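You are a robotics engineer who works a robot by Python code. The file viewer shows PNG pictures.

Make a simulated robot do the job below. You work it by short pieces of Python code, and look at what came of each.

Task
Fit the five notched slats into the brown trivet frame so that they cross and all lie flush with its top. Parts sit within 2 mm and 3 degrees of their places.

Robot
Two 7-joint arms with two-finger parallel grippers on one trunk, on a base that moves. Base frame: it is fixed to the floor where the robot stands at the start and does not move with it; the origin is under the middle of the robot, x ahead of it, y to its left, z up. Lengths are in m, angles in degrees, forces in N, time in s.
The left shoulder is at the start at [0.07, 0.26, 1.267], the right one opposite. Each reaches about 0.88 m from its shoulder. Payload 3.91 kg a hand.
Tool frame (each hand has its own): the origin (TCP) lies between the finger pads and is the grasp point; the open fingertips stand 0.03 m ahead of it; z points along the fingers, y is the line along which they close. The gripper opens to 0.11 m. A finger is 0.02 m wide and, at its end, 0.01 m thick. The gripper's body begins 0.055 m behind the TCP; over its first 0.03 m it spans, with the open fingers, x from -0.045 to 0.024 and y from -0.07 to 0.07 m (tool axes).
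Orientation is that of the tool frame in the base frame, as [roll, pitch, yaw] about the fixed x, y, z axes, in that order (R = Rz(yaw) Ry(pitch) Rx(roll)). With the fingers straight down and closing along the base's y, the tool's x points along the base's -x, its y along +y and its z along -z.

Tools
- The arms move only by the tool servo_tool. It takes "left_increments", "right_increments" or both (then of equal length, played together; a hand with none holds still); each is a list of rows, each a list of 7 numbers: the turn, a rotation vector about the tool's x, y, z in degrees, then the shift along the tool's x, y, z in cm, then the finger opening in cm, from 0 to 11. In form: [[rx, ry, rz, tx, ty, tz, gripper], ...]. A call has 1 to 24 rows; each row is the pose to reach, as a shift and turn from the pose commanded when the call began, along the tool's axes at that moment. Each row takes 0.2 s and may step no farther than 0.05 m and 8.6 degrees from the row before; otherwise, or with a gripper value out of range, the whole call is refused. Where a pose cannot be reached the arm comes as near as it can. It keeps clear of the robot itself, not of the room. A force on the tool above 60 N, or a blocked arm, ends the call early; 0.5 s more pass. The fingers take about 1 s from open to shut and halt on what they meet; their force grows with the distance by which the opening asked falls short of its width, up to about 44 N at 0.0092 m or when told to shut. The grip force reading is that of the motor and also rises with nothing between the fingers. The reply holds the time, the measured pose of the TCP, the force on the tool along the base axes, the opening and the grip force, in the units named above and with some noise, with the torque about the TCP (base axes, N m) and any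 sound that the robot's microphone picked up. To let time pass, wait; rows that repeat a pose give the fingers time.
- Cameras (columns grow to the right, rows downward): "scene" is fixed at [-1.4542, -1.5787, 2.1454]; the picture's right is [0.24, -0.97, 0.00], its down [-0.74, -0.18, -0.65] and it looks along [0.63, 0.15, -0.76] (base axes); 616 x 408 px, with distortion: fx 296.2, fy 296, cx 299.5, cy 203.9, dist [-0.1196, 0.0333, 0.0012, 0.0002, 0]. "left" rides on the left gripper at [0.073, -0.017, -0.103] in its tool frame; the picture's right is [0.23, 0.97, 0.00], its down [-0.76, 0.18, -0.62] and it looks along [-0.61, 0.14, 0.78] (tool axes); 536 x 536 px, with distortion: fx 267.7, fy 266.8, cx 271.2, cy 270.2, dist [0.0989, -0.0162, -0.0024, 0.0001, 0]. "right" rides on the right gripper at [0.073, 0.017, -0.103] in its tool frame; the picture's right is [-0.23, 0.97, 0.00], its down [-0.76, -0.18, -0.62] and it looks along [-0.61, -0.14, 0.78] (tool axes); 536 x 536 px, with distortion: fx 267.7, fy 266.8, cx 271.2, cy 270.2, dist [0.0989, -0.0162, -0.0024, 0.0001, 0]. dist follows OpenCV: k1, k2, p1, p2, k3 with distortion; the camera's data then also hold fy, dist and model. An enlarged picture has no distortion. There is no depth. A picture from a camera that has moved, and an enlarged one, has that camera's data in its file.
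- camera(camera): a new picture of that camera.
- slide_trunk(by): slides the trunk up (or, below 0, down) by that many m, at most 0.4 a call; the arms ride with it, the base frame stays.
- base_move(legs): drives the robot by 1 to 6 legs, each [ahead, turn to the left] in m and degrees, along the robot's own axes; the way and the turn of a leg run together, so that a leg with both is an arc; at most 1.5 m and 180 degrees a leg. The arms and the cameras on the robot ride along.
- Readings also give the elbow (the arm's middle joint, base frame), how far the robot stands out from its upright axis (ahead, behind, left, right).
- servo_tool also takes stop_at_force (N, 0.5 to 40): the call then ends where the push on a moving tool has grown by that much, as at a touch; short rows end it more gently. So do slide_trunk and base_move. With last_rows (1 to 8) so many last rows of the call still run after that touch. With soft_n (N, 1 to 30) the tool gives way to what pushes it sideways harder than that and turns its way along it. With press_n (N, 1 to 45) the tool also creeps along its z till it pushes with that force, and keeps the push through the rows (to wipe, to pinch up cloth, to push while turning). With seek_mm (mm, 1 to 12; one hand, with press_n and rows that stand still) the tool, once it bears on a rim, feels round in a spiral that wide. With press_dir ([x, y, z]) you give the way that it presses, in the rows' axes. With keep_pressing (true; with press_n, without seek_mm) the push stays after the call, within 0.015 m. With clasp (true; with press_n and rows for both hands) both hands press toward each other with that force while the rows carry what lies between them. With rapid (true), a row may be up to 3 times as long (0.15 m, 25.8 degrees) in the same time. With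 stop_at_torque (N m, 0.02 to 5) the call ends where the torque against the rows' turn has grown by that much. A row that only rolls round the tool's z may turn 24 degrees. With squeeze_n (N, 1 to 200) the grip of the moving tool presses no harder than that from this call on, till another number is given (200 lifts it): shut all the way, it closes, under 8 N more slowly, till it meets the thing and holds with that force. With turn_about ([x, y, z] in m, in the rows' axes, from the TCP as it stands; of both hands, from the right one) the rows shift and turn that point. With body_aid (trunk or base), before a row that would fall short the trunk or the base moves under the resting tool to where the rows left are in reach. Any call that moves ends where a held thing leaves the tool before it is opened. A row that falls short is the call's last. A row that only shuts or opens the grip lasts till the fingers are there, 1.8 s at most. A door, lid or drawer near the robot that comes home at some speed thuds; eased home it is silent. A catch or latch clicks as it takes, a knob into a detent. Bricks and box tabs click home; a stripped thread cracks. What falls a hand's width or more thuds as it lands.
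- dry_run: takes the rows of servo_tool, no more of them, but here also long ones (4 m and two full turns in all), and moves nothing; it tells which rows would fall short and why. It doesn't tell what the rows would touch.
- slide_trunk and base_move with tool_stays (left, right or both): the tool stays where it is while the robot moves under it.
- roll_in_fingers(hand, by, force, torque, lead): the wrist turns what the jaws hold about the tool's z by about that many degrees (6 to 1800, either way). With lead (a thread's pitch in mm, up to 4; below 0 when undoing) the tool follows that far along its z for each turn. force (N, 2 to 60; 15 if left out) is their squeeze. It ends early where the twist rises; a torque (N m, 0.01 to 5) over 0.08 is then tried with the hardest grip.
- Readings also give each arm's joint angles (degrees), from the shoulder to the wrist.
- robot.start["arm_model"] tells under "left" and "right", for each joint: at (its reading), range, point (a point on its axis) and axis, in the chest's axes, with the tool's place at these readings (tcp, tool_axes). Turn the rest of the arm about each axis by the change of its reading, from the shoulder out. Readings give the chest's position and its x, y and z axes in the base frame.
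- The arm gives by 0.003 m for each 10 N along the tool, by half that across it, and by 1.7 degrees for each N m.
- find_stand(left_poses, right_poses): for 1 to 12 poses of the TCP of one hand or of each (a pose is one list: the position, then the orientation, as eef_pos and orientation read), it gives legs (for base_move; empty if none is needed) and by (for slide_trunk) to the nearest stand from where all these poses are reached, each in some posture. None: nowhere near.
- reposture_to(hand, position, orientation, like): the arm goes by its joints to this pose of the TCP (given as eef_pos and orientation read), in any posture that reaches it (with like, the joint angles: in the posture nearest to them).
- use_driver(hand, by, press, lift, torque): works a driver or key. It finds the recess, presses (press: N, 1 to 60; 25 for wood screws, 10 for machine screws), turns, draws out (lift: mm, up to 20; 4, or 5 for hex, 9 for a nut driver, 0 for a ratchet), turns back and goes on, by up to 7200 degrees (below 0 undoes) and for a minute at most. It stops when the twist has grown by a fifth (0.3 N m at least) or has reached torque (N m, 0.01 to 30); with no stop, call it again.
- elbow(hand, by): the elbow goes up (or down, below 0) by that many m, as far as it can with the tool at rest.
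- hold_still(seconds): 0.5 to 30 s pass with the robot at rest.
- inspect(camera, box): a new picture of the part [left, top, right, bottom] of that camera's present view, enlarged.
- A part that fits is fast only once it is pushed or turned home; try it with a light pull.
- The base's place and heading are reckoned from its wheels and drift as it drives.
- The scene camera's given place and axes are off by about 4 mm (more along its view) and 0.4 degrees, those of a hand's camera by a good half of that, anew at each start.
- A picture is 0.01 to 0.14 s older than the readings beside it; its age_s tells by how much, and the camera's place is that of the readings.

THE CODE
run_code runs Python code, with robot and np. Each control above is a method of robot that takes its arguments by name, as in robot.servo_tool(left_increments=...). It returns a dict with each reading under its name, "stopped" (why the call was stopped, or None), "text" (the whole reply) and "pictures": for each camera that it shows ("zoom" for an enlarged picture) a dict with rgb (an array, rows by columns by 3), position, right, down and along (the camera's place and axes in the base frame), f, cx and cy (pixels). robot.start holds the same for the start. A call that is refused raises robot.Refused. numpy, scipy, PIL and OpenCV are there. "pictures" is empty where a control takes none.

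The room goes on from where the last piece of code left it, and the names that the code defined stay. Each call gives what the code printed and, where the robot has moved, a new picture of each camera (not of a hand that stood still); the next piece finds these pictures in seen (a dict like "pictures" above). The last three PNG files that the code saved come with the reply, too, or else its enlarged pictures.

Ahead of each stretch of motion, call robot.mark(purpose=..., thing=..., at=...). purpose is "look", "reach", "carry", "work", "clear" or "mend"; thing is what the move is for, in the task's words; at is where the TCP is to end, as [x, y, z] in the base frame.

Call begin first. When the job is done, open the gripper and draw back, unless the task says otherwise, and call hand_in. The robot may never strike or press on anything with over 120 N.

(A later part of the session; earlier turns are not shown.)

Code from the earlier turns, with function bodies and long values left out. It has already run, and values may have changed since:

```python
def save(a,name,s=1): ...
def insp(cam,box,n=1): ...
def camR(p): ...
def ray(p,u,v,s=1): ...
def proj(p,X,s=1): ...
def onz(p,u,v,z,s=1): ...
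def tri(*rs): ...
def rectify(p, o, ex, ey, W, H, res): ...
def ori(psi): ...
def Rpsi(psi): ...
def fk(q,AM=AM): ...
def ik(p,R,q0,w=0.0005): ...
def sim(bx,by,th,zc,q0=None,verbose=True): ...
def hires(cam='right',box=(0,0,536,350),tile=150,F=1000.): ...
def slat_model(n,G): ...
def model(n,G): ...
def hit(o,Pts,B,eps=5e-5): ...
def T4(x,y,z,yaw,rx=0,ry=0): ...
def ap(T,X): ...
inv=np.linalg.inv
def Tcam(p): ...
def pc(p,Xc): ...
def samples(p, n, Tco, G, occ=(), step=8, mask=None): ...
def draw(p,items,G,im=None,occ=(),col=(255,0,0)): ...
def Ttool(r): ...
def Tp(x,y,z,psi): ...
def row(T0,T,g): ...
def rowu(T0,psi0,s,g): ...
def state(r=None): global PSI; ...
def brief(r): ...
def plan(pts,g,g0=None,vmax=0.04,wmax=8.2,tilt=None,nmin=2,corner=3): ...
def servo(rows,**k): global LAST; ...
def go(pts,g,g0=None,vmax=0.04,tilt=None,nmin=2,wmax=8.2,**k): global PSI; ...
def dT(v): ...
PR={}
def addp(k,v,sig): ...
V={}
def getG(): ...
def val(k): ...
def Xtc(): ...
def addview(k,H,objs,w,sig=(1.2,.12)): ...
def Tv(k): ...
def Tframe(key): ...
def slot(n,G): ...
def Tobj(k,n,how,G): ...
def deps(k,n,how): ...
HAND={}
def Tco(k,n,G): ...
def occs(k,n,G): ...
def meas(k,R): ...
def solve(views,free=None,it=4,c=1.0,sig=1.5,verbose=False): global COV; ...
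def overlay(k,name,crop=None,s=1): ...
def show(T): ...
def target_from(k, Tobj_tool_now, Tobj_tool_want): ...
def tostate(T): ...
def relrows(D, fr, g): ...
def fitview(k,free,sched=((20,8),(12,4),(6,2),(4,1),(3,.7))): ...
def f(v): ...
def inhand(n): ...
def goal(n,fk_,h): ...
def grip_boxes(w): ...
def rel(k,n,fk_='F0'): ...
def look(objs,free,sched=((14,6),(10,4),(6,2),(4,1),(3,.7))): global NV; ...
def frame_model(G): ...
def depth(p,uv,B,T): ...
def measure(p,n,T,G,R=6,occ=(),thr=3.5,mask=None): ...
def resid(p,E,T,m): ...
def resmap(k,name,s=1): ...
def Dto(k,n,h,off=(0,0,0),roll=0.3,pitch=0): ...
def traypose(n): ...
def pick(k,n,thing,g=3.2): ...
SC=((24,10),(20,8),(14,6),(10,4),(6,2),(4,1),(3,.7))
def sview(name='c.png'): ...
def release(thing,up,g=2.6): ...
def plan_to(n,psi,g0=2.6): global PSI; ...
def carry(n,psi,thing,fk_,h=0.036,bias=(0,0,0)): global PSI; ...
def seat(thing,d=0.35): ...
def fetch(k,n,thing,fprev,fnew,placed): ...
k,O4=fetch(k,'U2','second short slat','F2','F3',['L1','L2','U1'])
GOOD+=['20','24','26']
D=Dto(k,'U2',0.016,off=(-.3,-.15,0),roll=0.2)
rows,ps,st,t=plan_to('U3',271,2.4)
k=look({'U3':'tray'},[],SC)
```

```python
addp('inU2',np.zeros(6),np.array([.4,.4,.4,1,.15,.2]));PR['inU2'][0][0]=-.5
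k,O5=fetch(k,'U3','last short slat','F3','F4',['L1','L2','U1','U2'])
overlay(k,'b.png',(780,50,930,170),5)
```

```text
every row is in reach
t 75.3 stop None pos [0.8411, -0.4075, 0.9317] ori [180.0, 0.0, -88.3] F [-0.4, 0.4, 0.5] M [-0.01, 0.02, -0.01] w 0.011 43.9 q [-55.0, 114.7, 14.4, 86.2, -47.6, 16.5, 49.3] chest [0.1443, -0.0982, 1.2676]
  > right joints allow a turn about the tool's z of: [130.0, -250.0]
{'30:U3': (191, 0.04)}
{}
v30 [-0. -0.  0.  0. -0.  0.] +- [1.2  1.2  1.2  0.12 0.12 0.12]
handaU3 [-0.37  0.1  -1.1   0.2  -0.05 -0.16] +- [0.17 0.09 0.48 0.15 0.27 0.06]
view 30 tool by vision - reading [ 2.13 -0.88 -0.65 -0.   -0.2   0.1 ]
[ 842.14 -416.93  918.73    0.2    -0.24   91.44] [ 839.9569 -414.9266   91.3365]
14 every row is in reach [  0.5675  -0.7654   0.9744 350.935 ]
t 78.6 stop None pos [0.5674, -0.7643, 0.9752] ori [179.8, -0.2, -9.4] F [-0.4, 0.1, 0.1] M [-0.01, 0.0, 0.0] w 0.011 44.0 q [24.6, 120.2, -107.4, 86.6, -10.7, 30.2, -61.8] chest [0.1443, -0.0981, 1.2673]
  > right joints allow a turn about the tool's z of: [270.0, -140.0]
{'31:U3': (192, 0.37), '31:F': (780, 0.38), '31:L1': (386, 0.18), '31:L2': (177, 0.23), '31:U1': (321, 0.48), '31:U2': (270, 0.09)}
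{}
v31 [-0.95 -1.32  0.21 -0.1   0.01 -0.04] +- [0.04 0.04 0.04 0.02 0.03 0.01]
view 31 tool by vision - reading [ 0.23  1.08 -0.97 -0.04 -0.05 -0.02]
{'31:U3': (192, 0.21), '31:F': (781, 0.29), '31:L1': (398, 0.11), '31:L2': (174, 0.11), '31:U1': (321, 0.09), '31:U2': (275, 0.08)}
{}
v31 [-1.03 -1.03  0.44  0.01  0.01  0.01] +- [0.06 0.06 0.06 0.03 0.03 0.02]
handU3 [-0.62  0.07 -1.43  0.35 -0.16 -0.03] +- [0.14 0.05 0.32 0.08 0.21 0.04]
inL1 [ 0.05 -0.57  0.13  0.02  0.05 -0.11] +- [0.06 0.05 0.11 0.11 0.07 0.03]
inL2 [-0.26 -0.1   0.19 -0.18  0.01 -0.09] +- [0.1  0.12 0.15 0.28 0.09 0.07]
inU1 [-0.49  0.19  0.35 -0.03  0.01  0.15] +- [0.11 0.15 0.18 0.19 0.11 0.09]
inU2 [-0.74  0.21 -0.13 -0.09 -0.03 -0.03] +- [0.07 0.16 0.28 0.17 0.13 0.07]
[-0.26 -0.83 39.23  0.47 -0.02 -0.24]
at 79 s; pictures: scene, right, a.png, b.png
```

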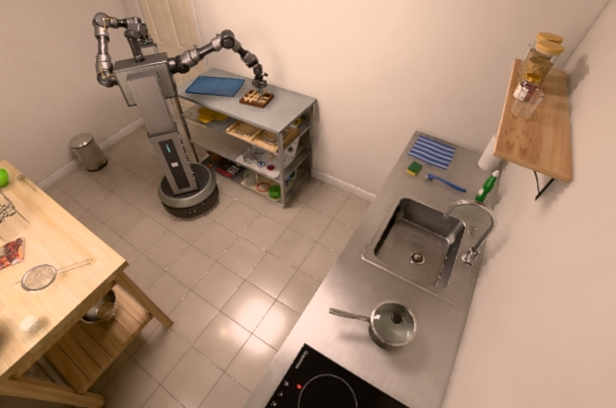

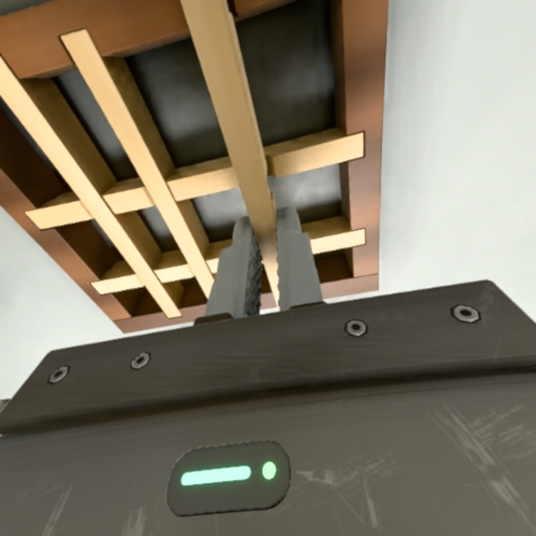

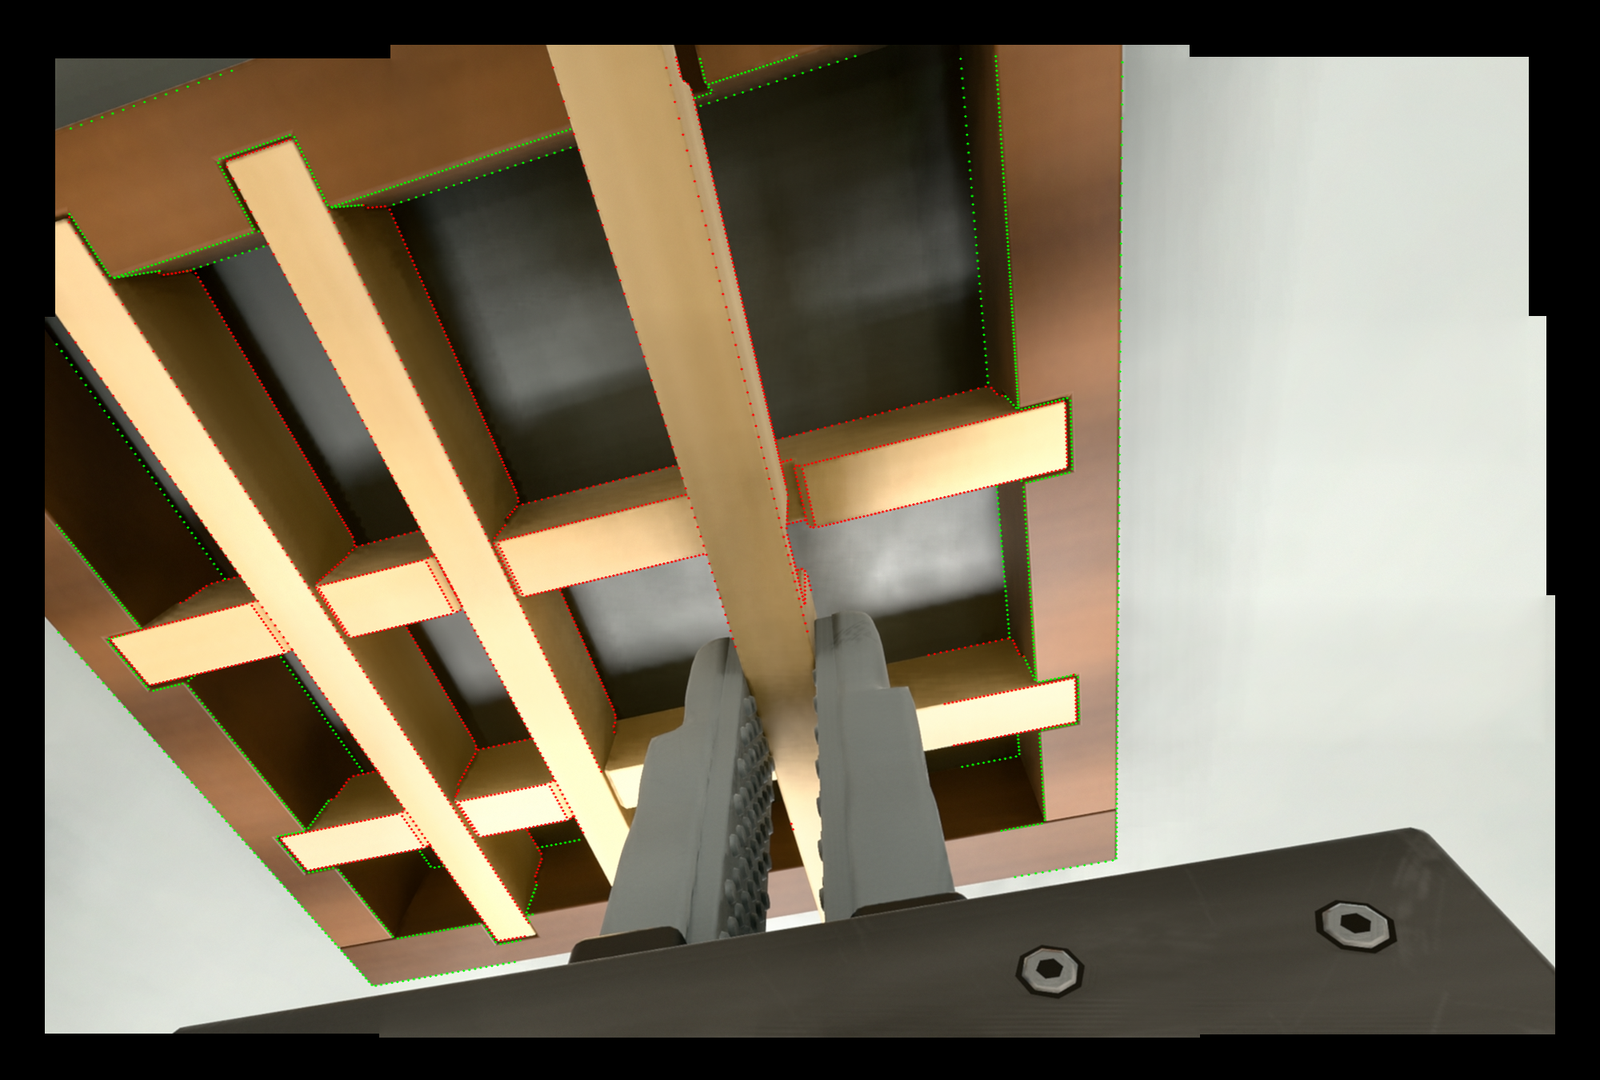

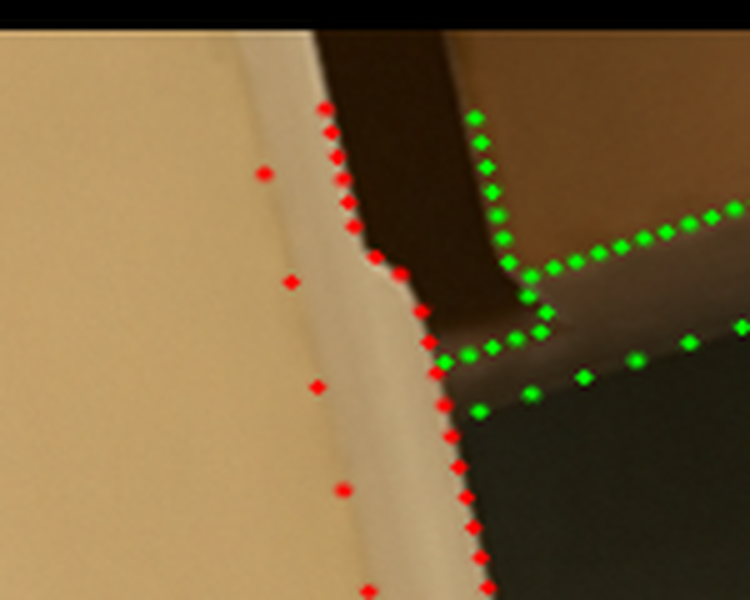

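```python
D=Dto(k,'U3',0.0162,off=(-.35,-.25,-0.08),roll=0.3);print(show(D))
servo(relrows(D,[(.6,.25),(1,.5),(1,.75),(1,.92),(1,1)],0),stop_at_force=4)
k=look(O5,[],SC);print(show(rel(k,'U3')));z=sview()
```

```text
[ 0.03  0.6  23.03  0.17  0.02 -0.16]
t 80.0 stop None pos [0.5666, -0.7648, 0.9526] ori [-179.9, -0.1, -9.2] F [1.1, -1.6, 3.2] M [-0.06, 0.0, 0.08] w 0.011 43.7 q [26.4, 117.4, -110.2, 85.1, -9.3, 29.2, -61.6] chest [0.1442, -0.0982, 1.2674]
  > right joints allow a turn about the tool's z of: [270.0, -140.0]
{'32:U3': (190, 0.58), '32:F': (593, 0.21), '32:L1': (416, 0.14), '32:L2': (192, 0.17), '32:U1': (285, 0.17), '32:U2': (284, 0.08)}
{}
v32 [-0.38 -1.6  -0.49 -0.02  0.02  0.12] +- [0.03 0.03 0.03 0.02 0.02 0.01]
view 32 tool by vision - reading [-0.33  1.24 -0.81 -0.02  0.01  0.03]
[ 0.93 -0.42 16.7   0.27 -0.05 -0.03]
at 80 s; pictures: scene, right, c.png
```

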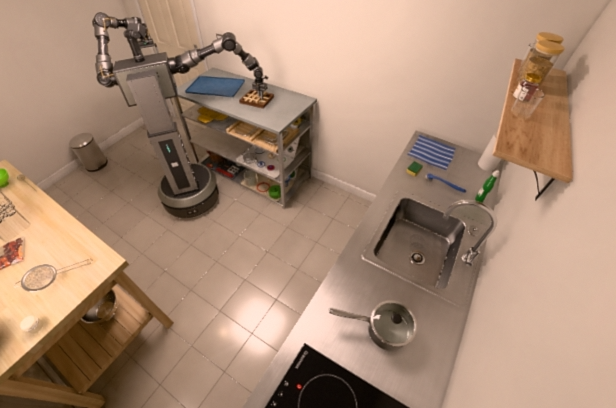

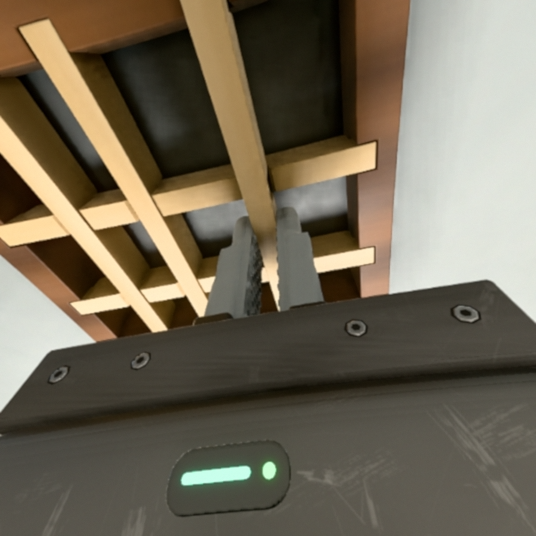

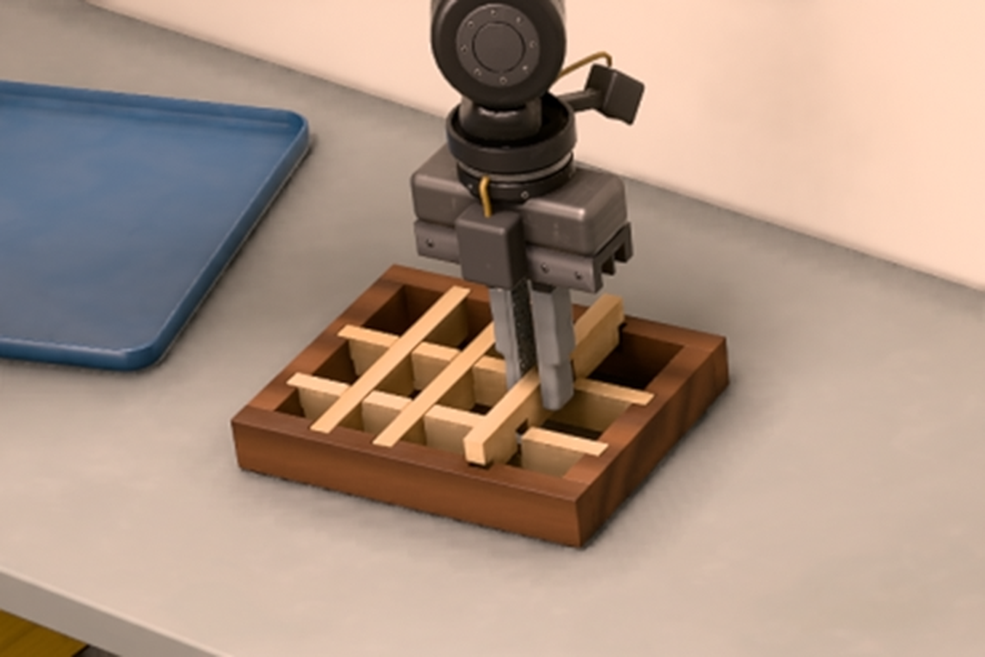

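```python
servo([[0,0,0.0,0.13,0.05,z,0] for z in (-0.02,0.1,0.3,0.55,0.85,1.15,1.45,1.7,1.8)],stop_at_force=4)
PR['handU3'][2][4]=2;PR['handU3'][1][0]=val('handU3')[0];PR['handU3'][2][0]=.2
k=look(O5,['handU3'],SC);print(show(rel(k,'U3')));z=sview()
```

```text
t 81.6 stop stopped in row 5 (right hand): the force on the tool changed by as much as was asked; the commanded pose now lies on the row's line, as far along as the tool got pos [0.5682, -0.766, 0.9492] ori [-179.9, -0.1, -9.2] F [0.6, 0.4, -0.2] M [-0.03, -0.03, 0.05] w 0.011 43.7 q [26.7, 116.9, -110.5, 84.7, -9.1, 29.0, -61.4] chest [0.1441, -0.0984, 1.2673]
  > right joints allow a turn about the tool's z of: [270.0, -140.0]
  > stopped in row 5 (right hand): the force on the tool changed by as much as was asked; the commanded pose now lies on the row's line, as far along as the tool got
{'33:U3': (192, 0.09), '33:F': (538, 0.33), '33:L1': (416, 0.45), '33:L2': (189, 0.82), '33:U1': (273, 0.33), '33:U2': (284, 0.13)}
{}
v33 [-0.25 -1.23  0.4   0.08 -0.01  0.05] +- [0.03 0.03 0.03 0.02 0.03 0.01]
handU3 [-0.58 -0.01 -1.52  0.36 -0.08  0.03] +- [0.14 0.06 0.39 0.08 0.34 0.04]
view 33 tool by vision - reading [-1.06  0.64 -0.35  0.05 -0.05  0.08]
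[-0.05 -0.18 12.74  0.21 -0.03 -0.02]
at 82 s; pictures: scene, right, c.png
```

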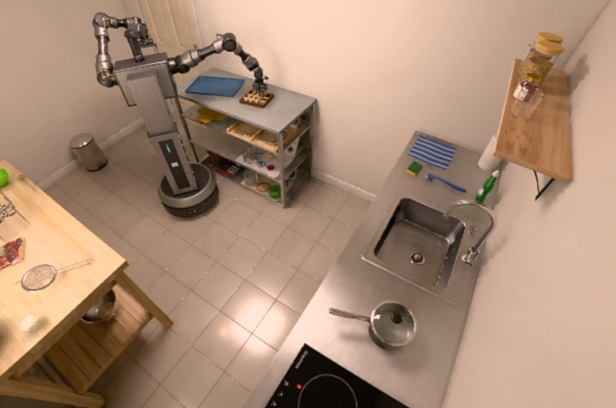

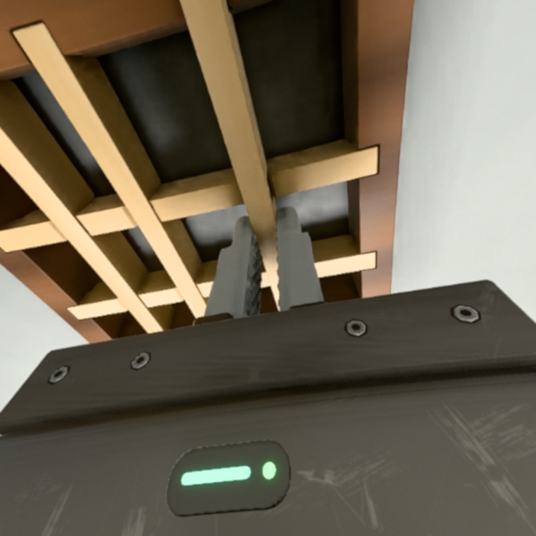

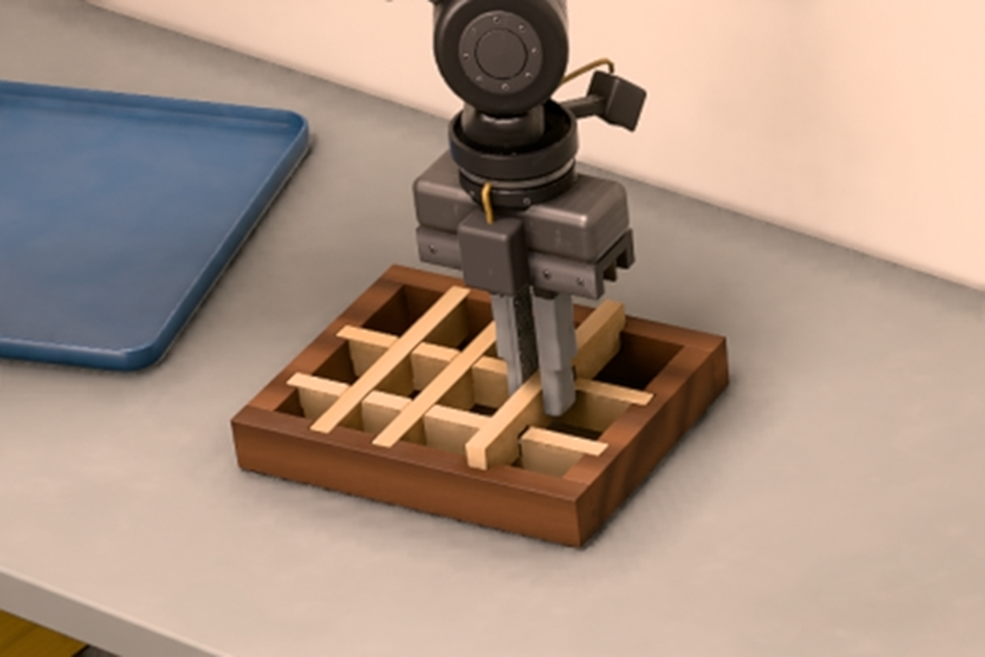

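```python
fitview(k,['v'+k,'handU3']+['in'+p for p in ('L1','L2','U1','U2')],((6,2),(4,1),(3,.7)));print(show(rel(k,'U3')))
overlay(k,'b.png',(640,50,1000,230),4)
z=insp('right',[215,130,305,220]);save(z['rgb'],'a.png',1.5)
```

```text
{'33:U3': (193, 0.09), '33:F': (550, 0.22), '33:L1': (433, 0.14), '33:L2': (197, 0.12), '33:U1': (276, 0.18), '33:U2': (283, 0.1)}
{}
v33 [-0.59 -1.28  0.37  0.06  0.07  0.01] +- [0.05 0.06 0.07 0.04 0.05 0.02]
handU3 [-0.58 -0.01 -1.52  0.36 -0.08  0.03] +- [0.14 0.06 0.39 0.08 0.33 0.04]
inL1 [ 0.19 -0.14  0.21  0.13  0.04  0.03] +- [0.06 0.05 0.1  0.11 0.07 0.03]
inL2 [ 0.15 -0.02  0.17 -0.21  0.04 -0.07] +- [0.09 0.11 0.11 0.28 0.08 0.07]
inU1 [0.1  0.17 0.3  0.03 0.08 0.12] +- [0.09 0.21 0.2  0.23 0.12 0.1 ]
inU2 [-0.35  0.1  -0.13  0.   -0.01 -0.  ] +- [0.06 0.16 0.23 0.18 0.12 0.08]
[ 0.27 -0.23 12.78  0.23  0.05  0.02]
at 82 s; pictures: b.png, a.png
```

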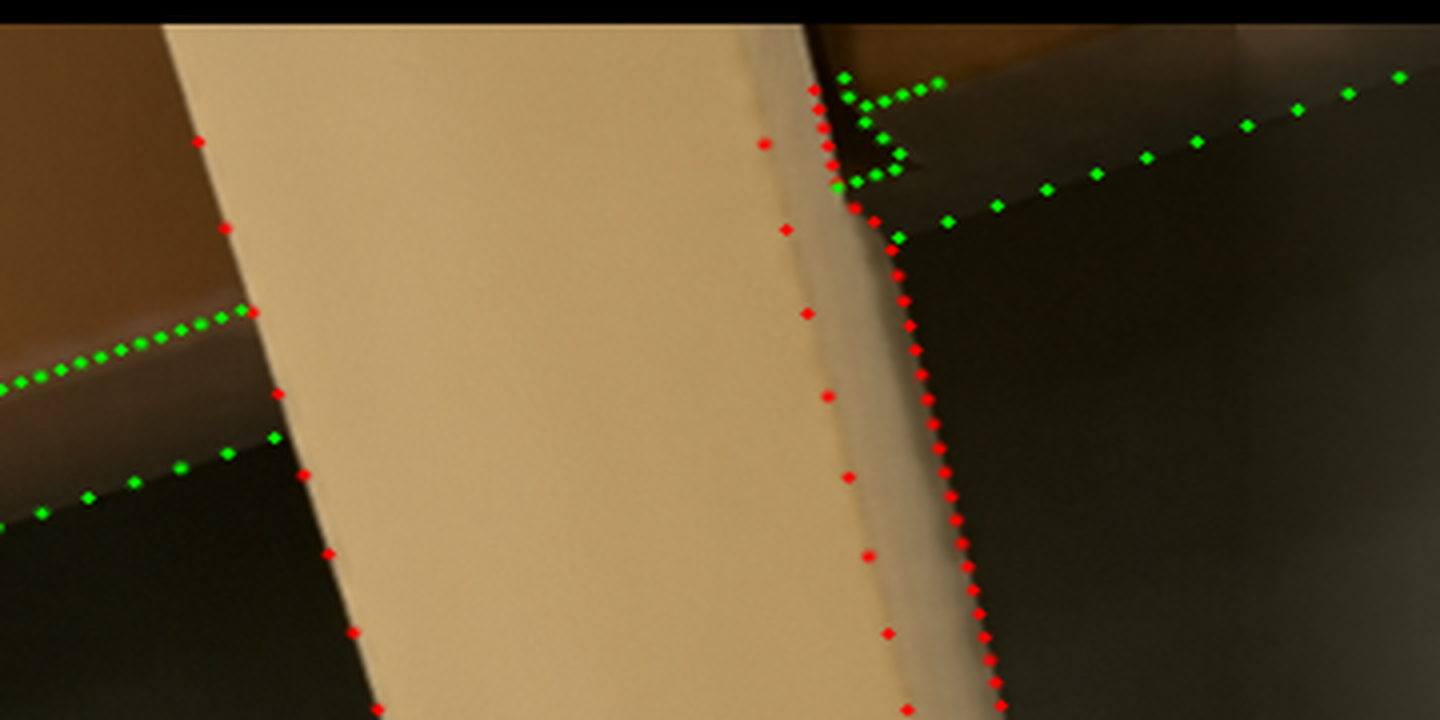

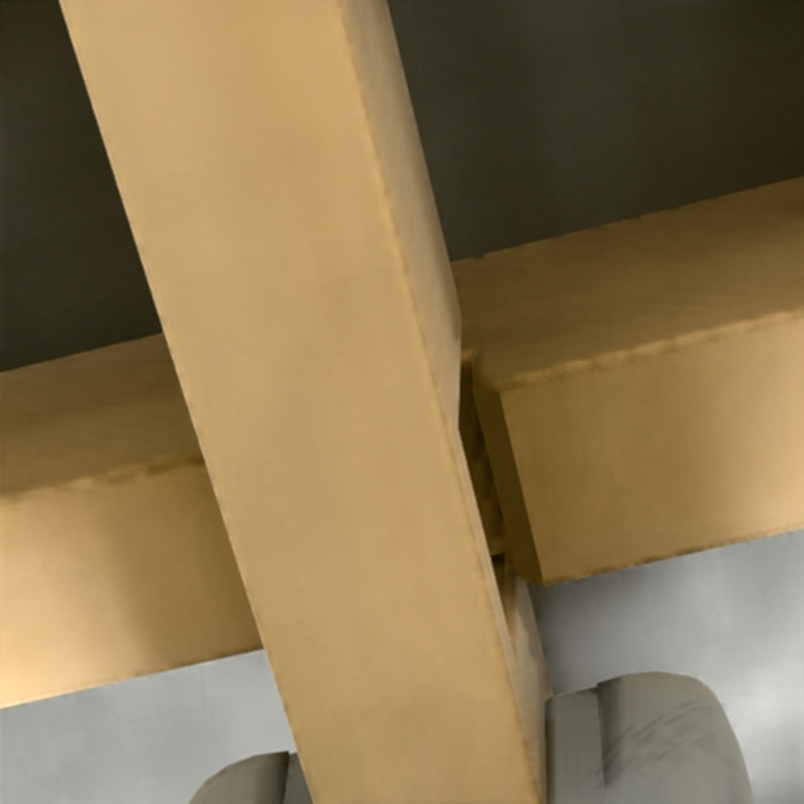

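```python
servo([[0,0,-0.03,0.035,0.025,z,0] for z in (0.05,0.2,0.45,0.75,1.05,1.3,1.45)],stop_at_force=5)
k=look(O5,['handU3'],SC);print(show(rel(k,'U3')));z=sview()
```

```text
t 83.3 stop None pos [0.5687, -0.7646, 0.9354] ori [-180.0, 0.0, -9.2] F [-0.2, -2.3, 1.8] M [-0.04, 0.09, 0.01] w 0.011 44.0 q [27.5, 115.2, -111.8, 83.8, -8.5, 28.3, -61.0] chest [0.144, -0.0984, 1.2674]
  > right joints allow a turn about the tool's z of: [270.0, -130.0]
{'34:U3': (179, 0.05), '34:F': (411, 0.51), '34:L1': (430, 0.27), '34:L2': (192, 0.19), '34:U1': (229, 0.21), '34:U2': (266, 0.14)}
{}
v34 [-0.82 -1.5   0.8  -0.04  0.26  0.12] +- [0.03 0.02 0.03 0.02 0.03 0.01]
handU3 [-0.6  -0.01 -1.5   0.36 -0.12  0.03] +- [0.16 0.06 0.38 0.08 0.33 0.04]
view 34 tool by vision - reading [-1.21  1.6  -1.23  0.05  0.26  0.2 ]
[-0.25 -0.64 -0.14  0.32  0.14 -0.14]
at 83 s; pictures: scene, right, c.png
```

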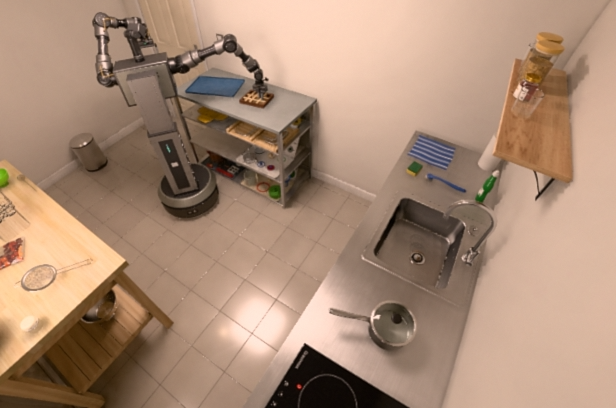

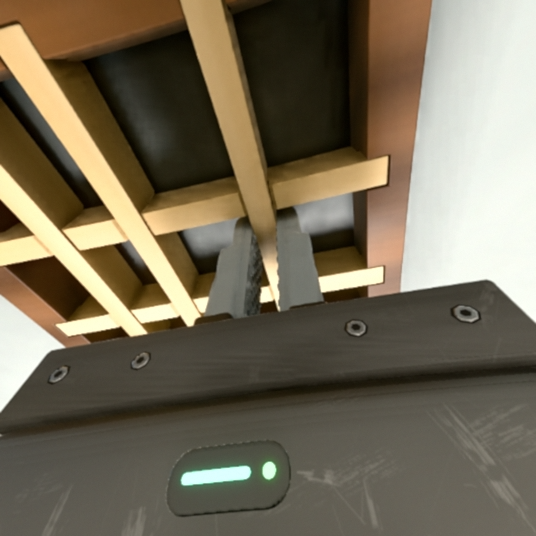

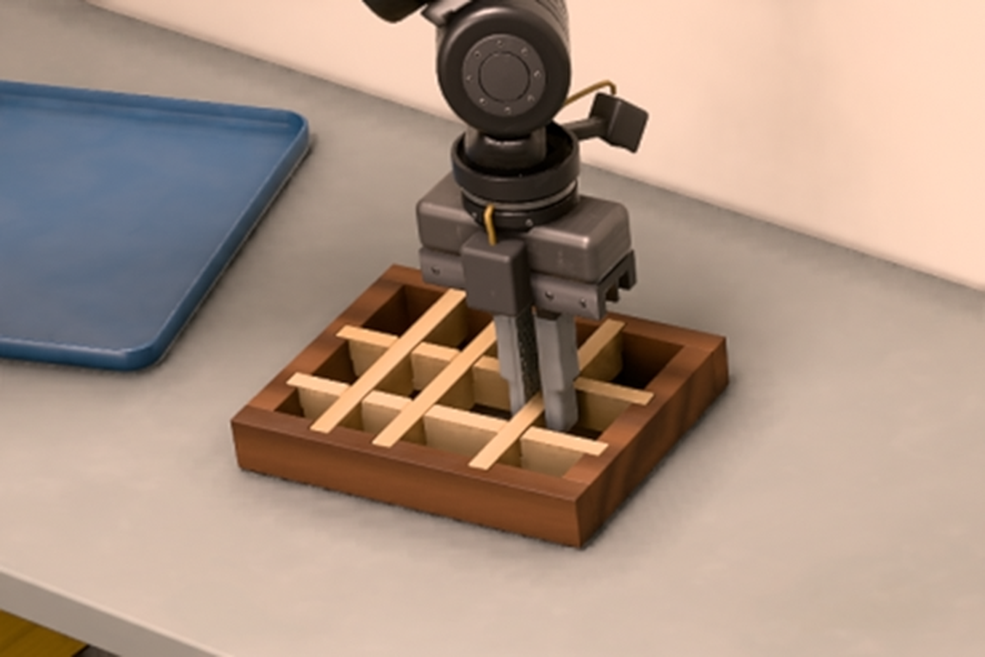

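```python
seat('last short slat',0.25)
release('last short slat',0.3,g=2.6)
c=state();robot.mark(purpose='clear',thing='trivet frame',at=[c[0]-0.02,c[1]+0.04,1.08])
rows,ps=plan([(c[0],c[1],0.98,c[3]),(c[0],c[1],1.01,c[3]),(c[0]-0.02,c[1]+0.04,1.08,c[3])],2.6,vmax=0.03)
for r_ in rows: r_[6]=2.6 if r_[5]>-6 else 11
servo(rows)
addp('inU3',np.zeros(6),np.ones(6))
ALL=['L1','L2','U1','U2','U3']
for n in ALL: PR['in'+n][2][:]=[2,2,2,3,2,2]
k=look({'F':'F4',**{n:'F4:in' for n in ALL}},[],SC)
fitview(k,['v'+k]+['in'+p for p in ALL],((6,2),(4,1),(3,.7)))
save(V[k]['H']['rgb'],'a.png',.8);z=sview()
```

```text
t 83.9 stop None pos [0.5687, -0.7646, 0.9352] ori [179.8, -0.1, -9.3] F [1.4, -1.8, 7.8] M [0.04, 0.14, -0.03] w 0.011 43.7 q [27.5, 115.0, -111.9, 83.6, -8.5, 28.3, -61.0] chest [0.1439, -0.0978, 1.2674]
  > right joints allow a turn about the tool's z of: [270.0, -130.0]
t 84.6 stop None pos [0.5687, -0.7653, 0.9352] ori [179.8, 0.0, -9.3] F [0.0, -0.1, -0.3] M [-0.01, -0.01, 0.04] w 0.0257 0.0 q [27.4, 115.1, -111.8, 83.7, -8.5, 28.2, -60.9] chest [0.1444, -0.0981, 1.2672]
  > right joints allow a turn about the tool's z of: [270.0, -130.0]
t 86.6 stop None pos [0.5472, -0.7249, 1.0818] ori [-179.9, -0.3, -9.0] F [-0.4, -0.3, -0.6] M [0.01, 0.0, -0.01] w 0.1094 0.0 q [17.1, 136.3, -99.4, 100.2, -12.3, 33.7, -61.6] chest [0.1443, -0.0984, 1.2673]
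  > right joints allow a turn about the tool's z of: [260.0, -130.0]
{'35:F': (753, 0.21), '35:L1': (329, 0.44), '35:L2': (282, 0.12), '35:U1': (279, 0.21), '35:U2': (266, 0.31), '35:U3': (187, 1.67)}
{}
v35 [-0.47  0.4   0.12  0.19  0.2   0.14] +- [0.14 0.14 0.06 0.04 0.04 0.02]
view 35 tool by vision - reading [-1.33  1.8   0.73  0.11  0.08  0.27]
{'35:F': (758, 0.14), '35:L1': (326, 0.05), '35:L2': (281, 0.07), '35:U1': (279, 0.06), '35:U2': (266, 0.06), '35:U3': (120, 0.13)}
{}
v35 [ 0.05  0.01 -0.05  0.07  0.09  0.06] +- [0.23 0.26 0.08 0.07 0.06 0.03]
inL1 [ 0.12 -0.34  0.18 -0.32  0.03  0.23] +- [0.13 0.08 0.24 0.14 0.24 0.04]
inL2 [ 0.06 -0.11  0.19 -0.13 -0.04 -0.02] +- [0.15 0.13 0.31 0.2  0.27 0.09]
inU1 [-0.26 -0.05  0.12  0.09 -0.33  0.33] +- [0.48 0.2  0.53 0.23 0.82 0.26]
inU2 [-0.09  0.09 -0.05  0.21 -0.22  0.04] +- [0.94 0.28 1.46 0.27 1.01 0.17]
inU3 [-0.34 -0.49 -0.06  0.16 -0.04  0.03] +- [1.05 0.14 1.42 2.56 1.45 0.13]
at 87 s; pictures: scene, right, a.png, c.png
```

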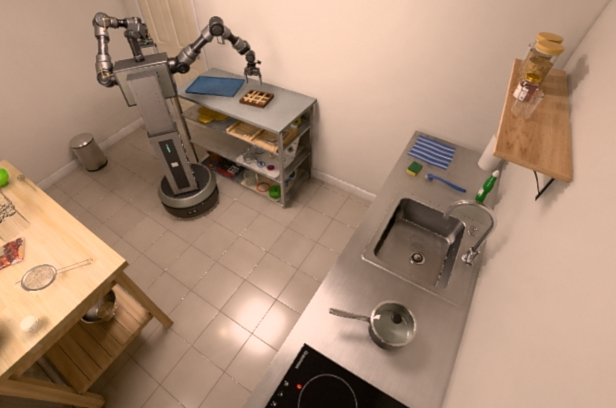

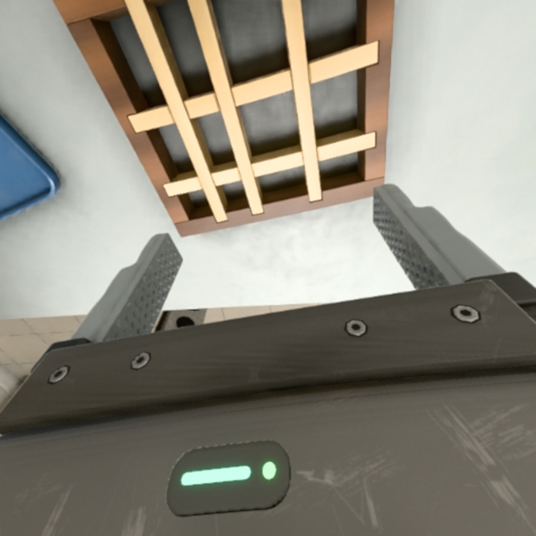

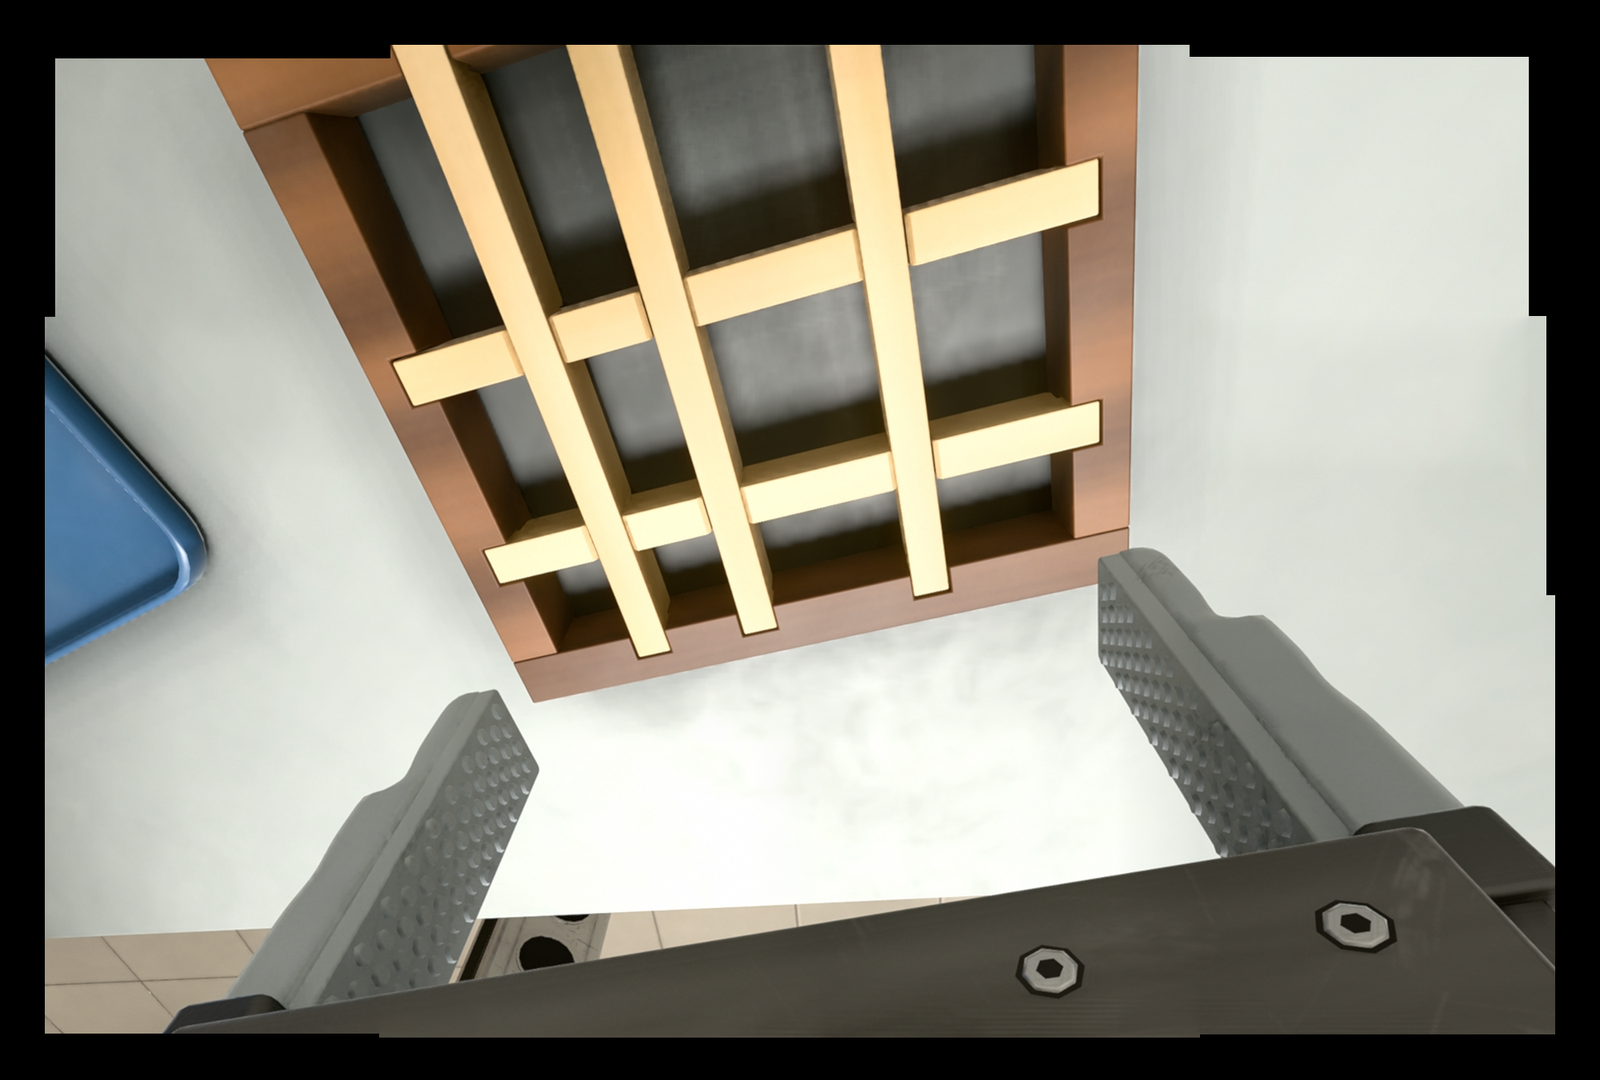

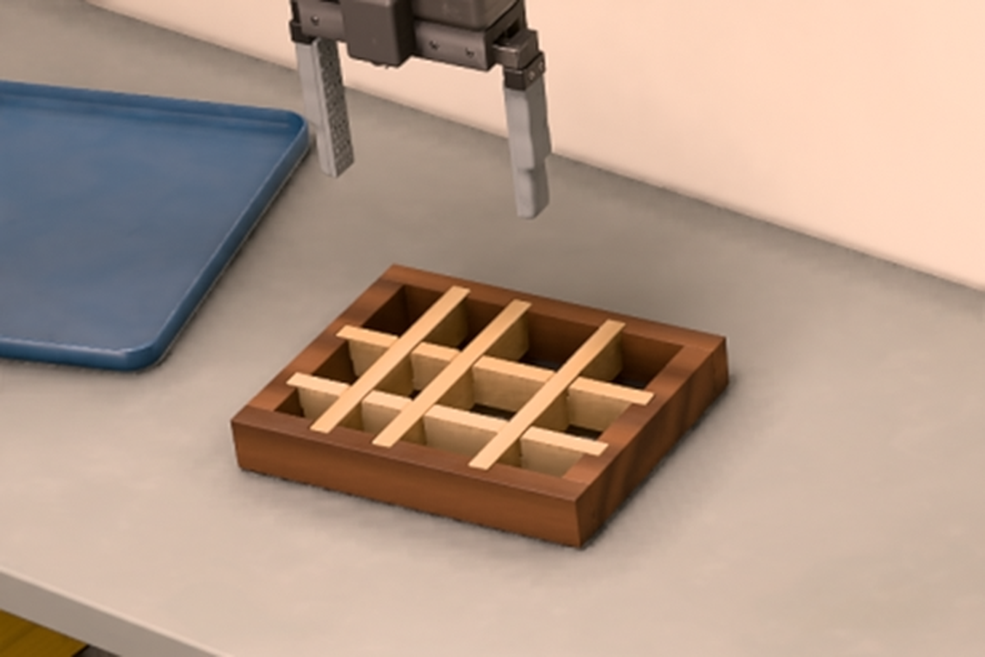

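Request:
hand_in()

```text
Handed in.
```

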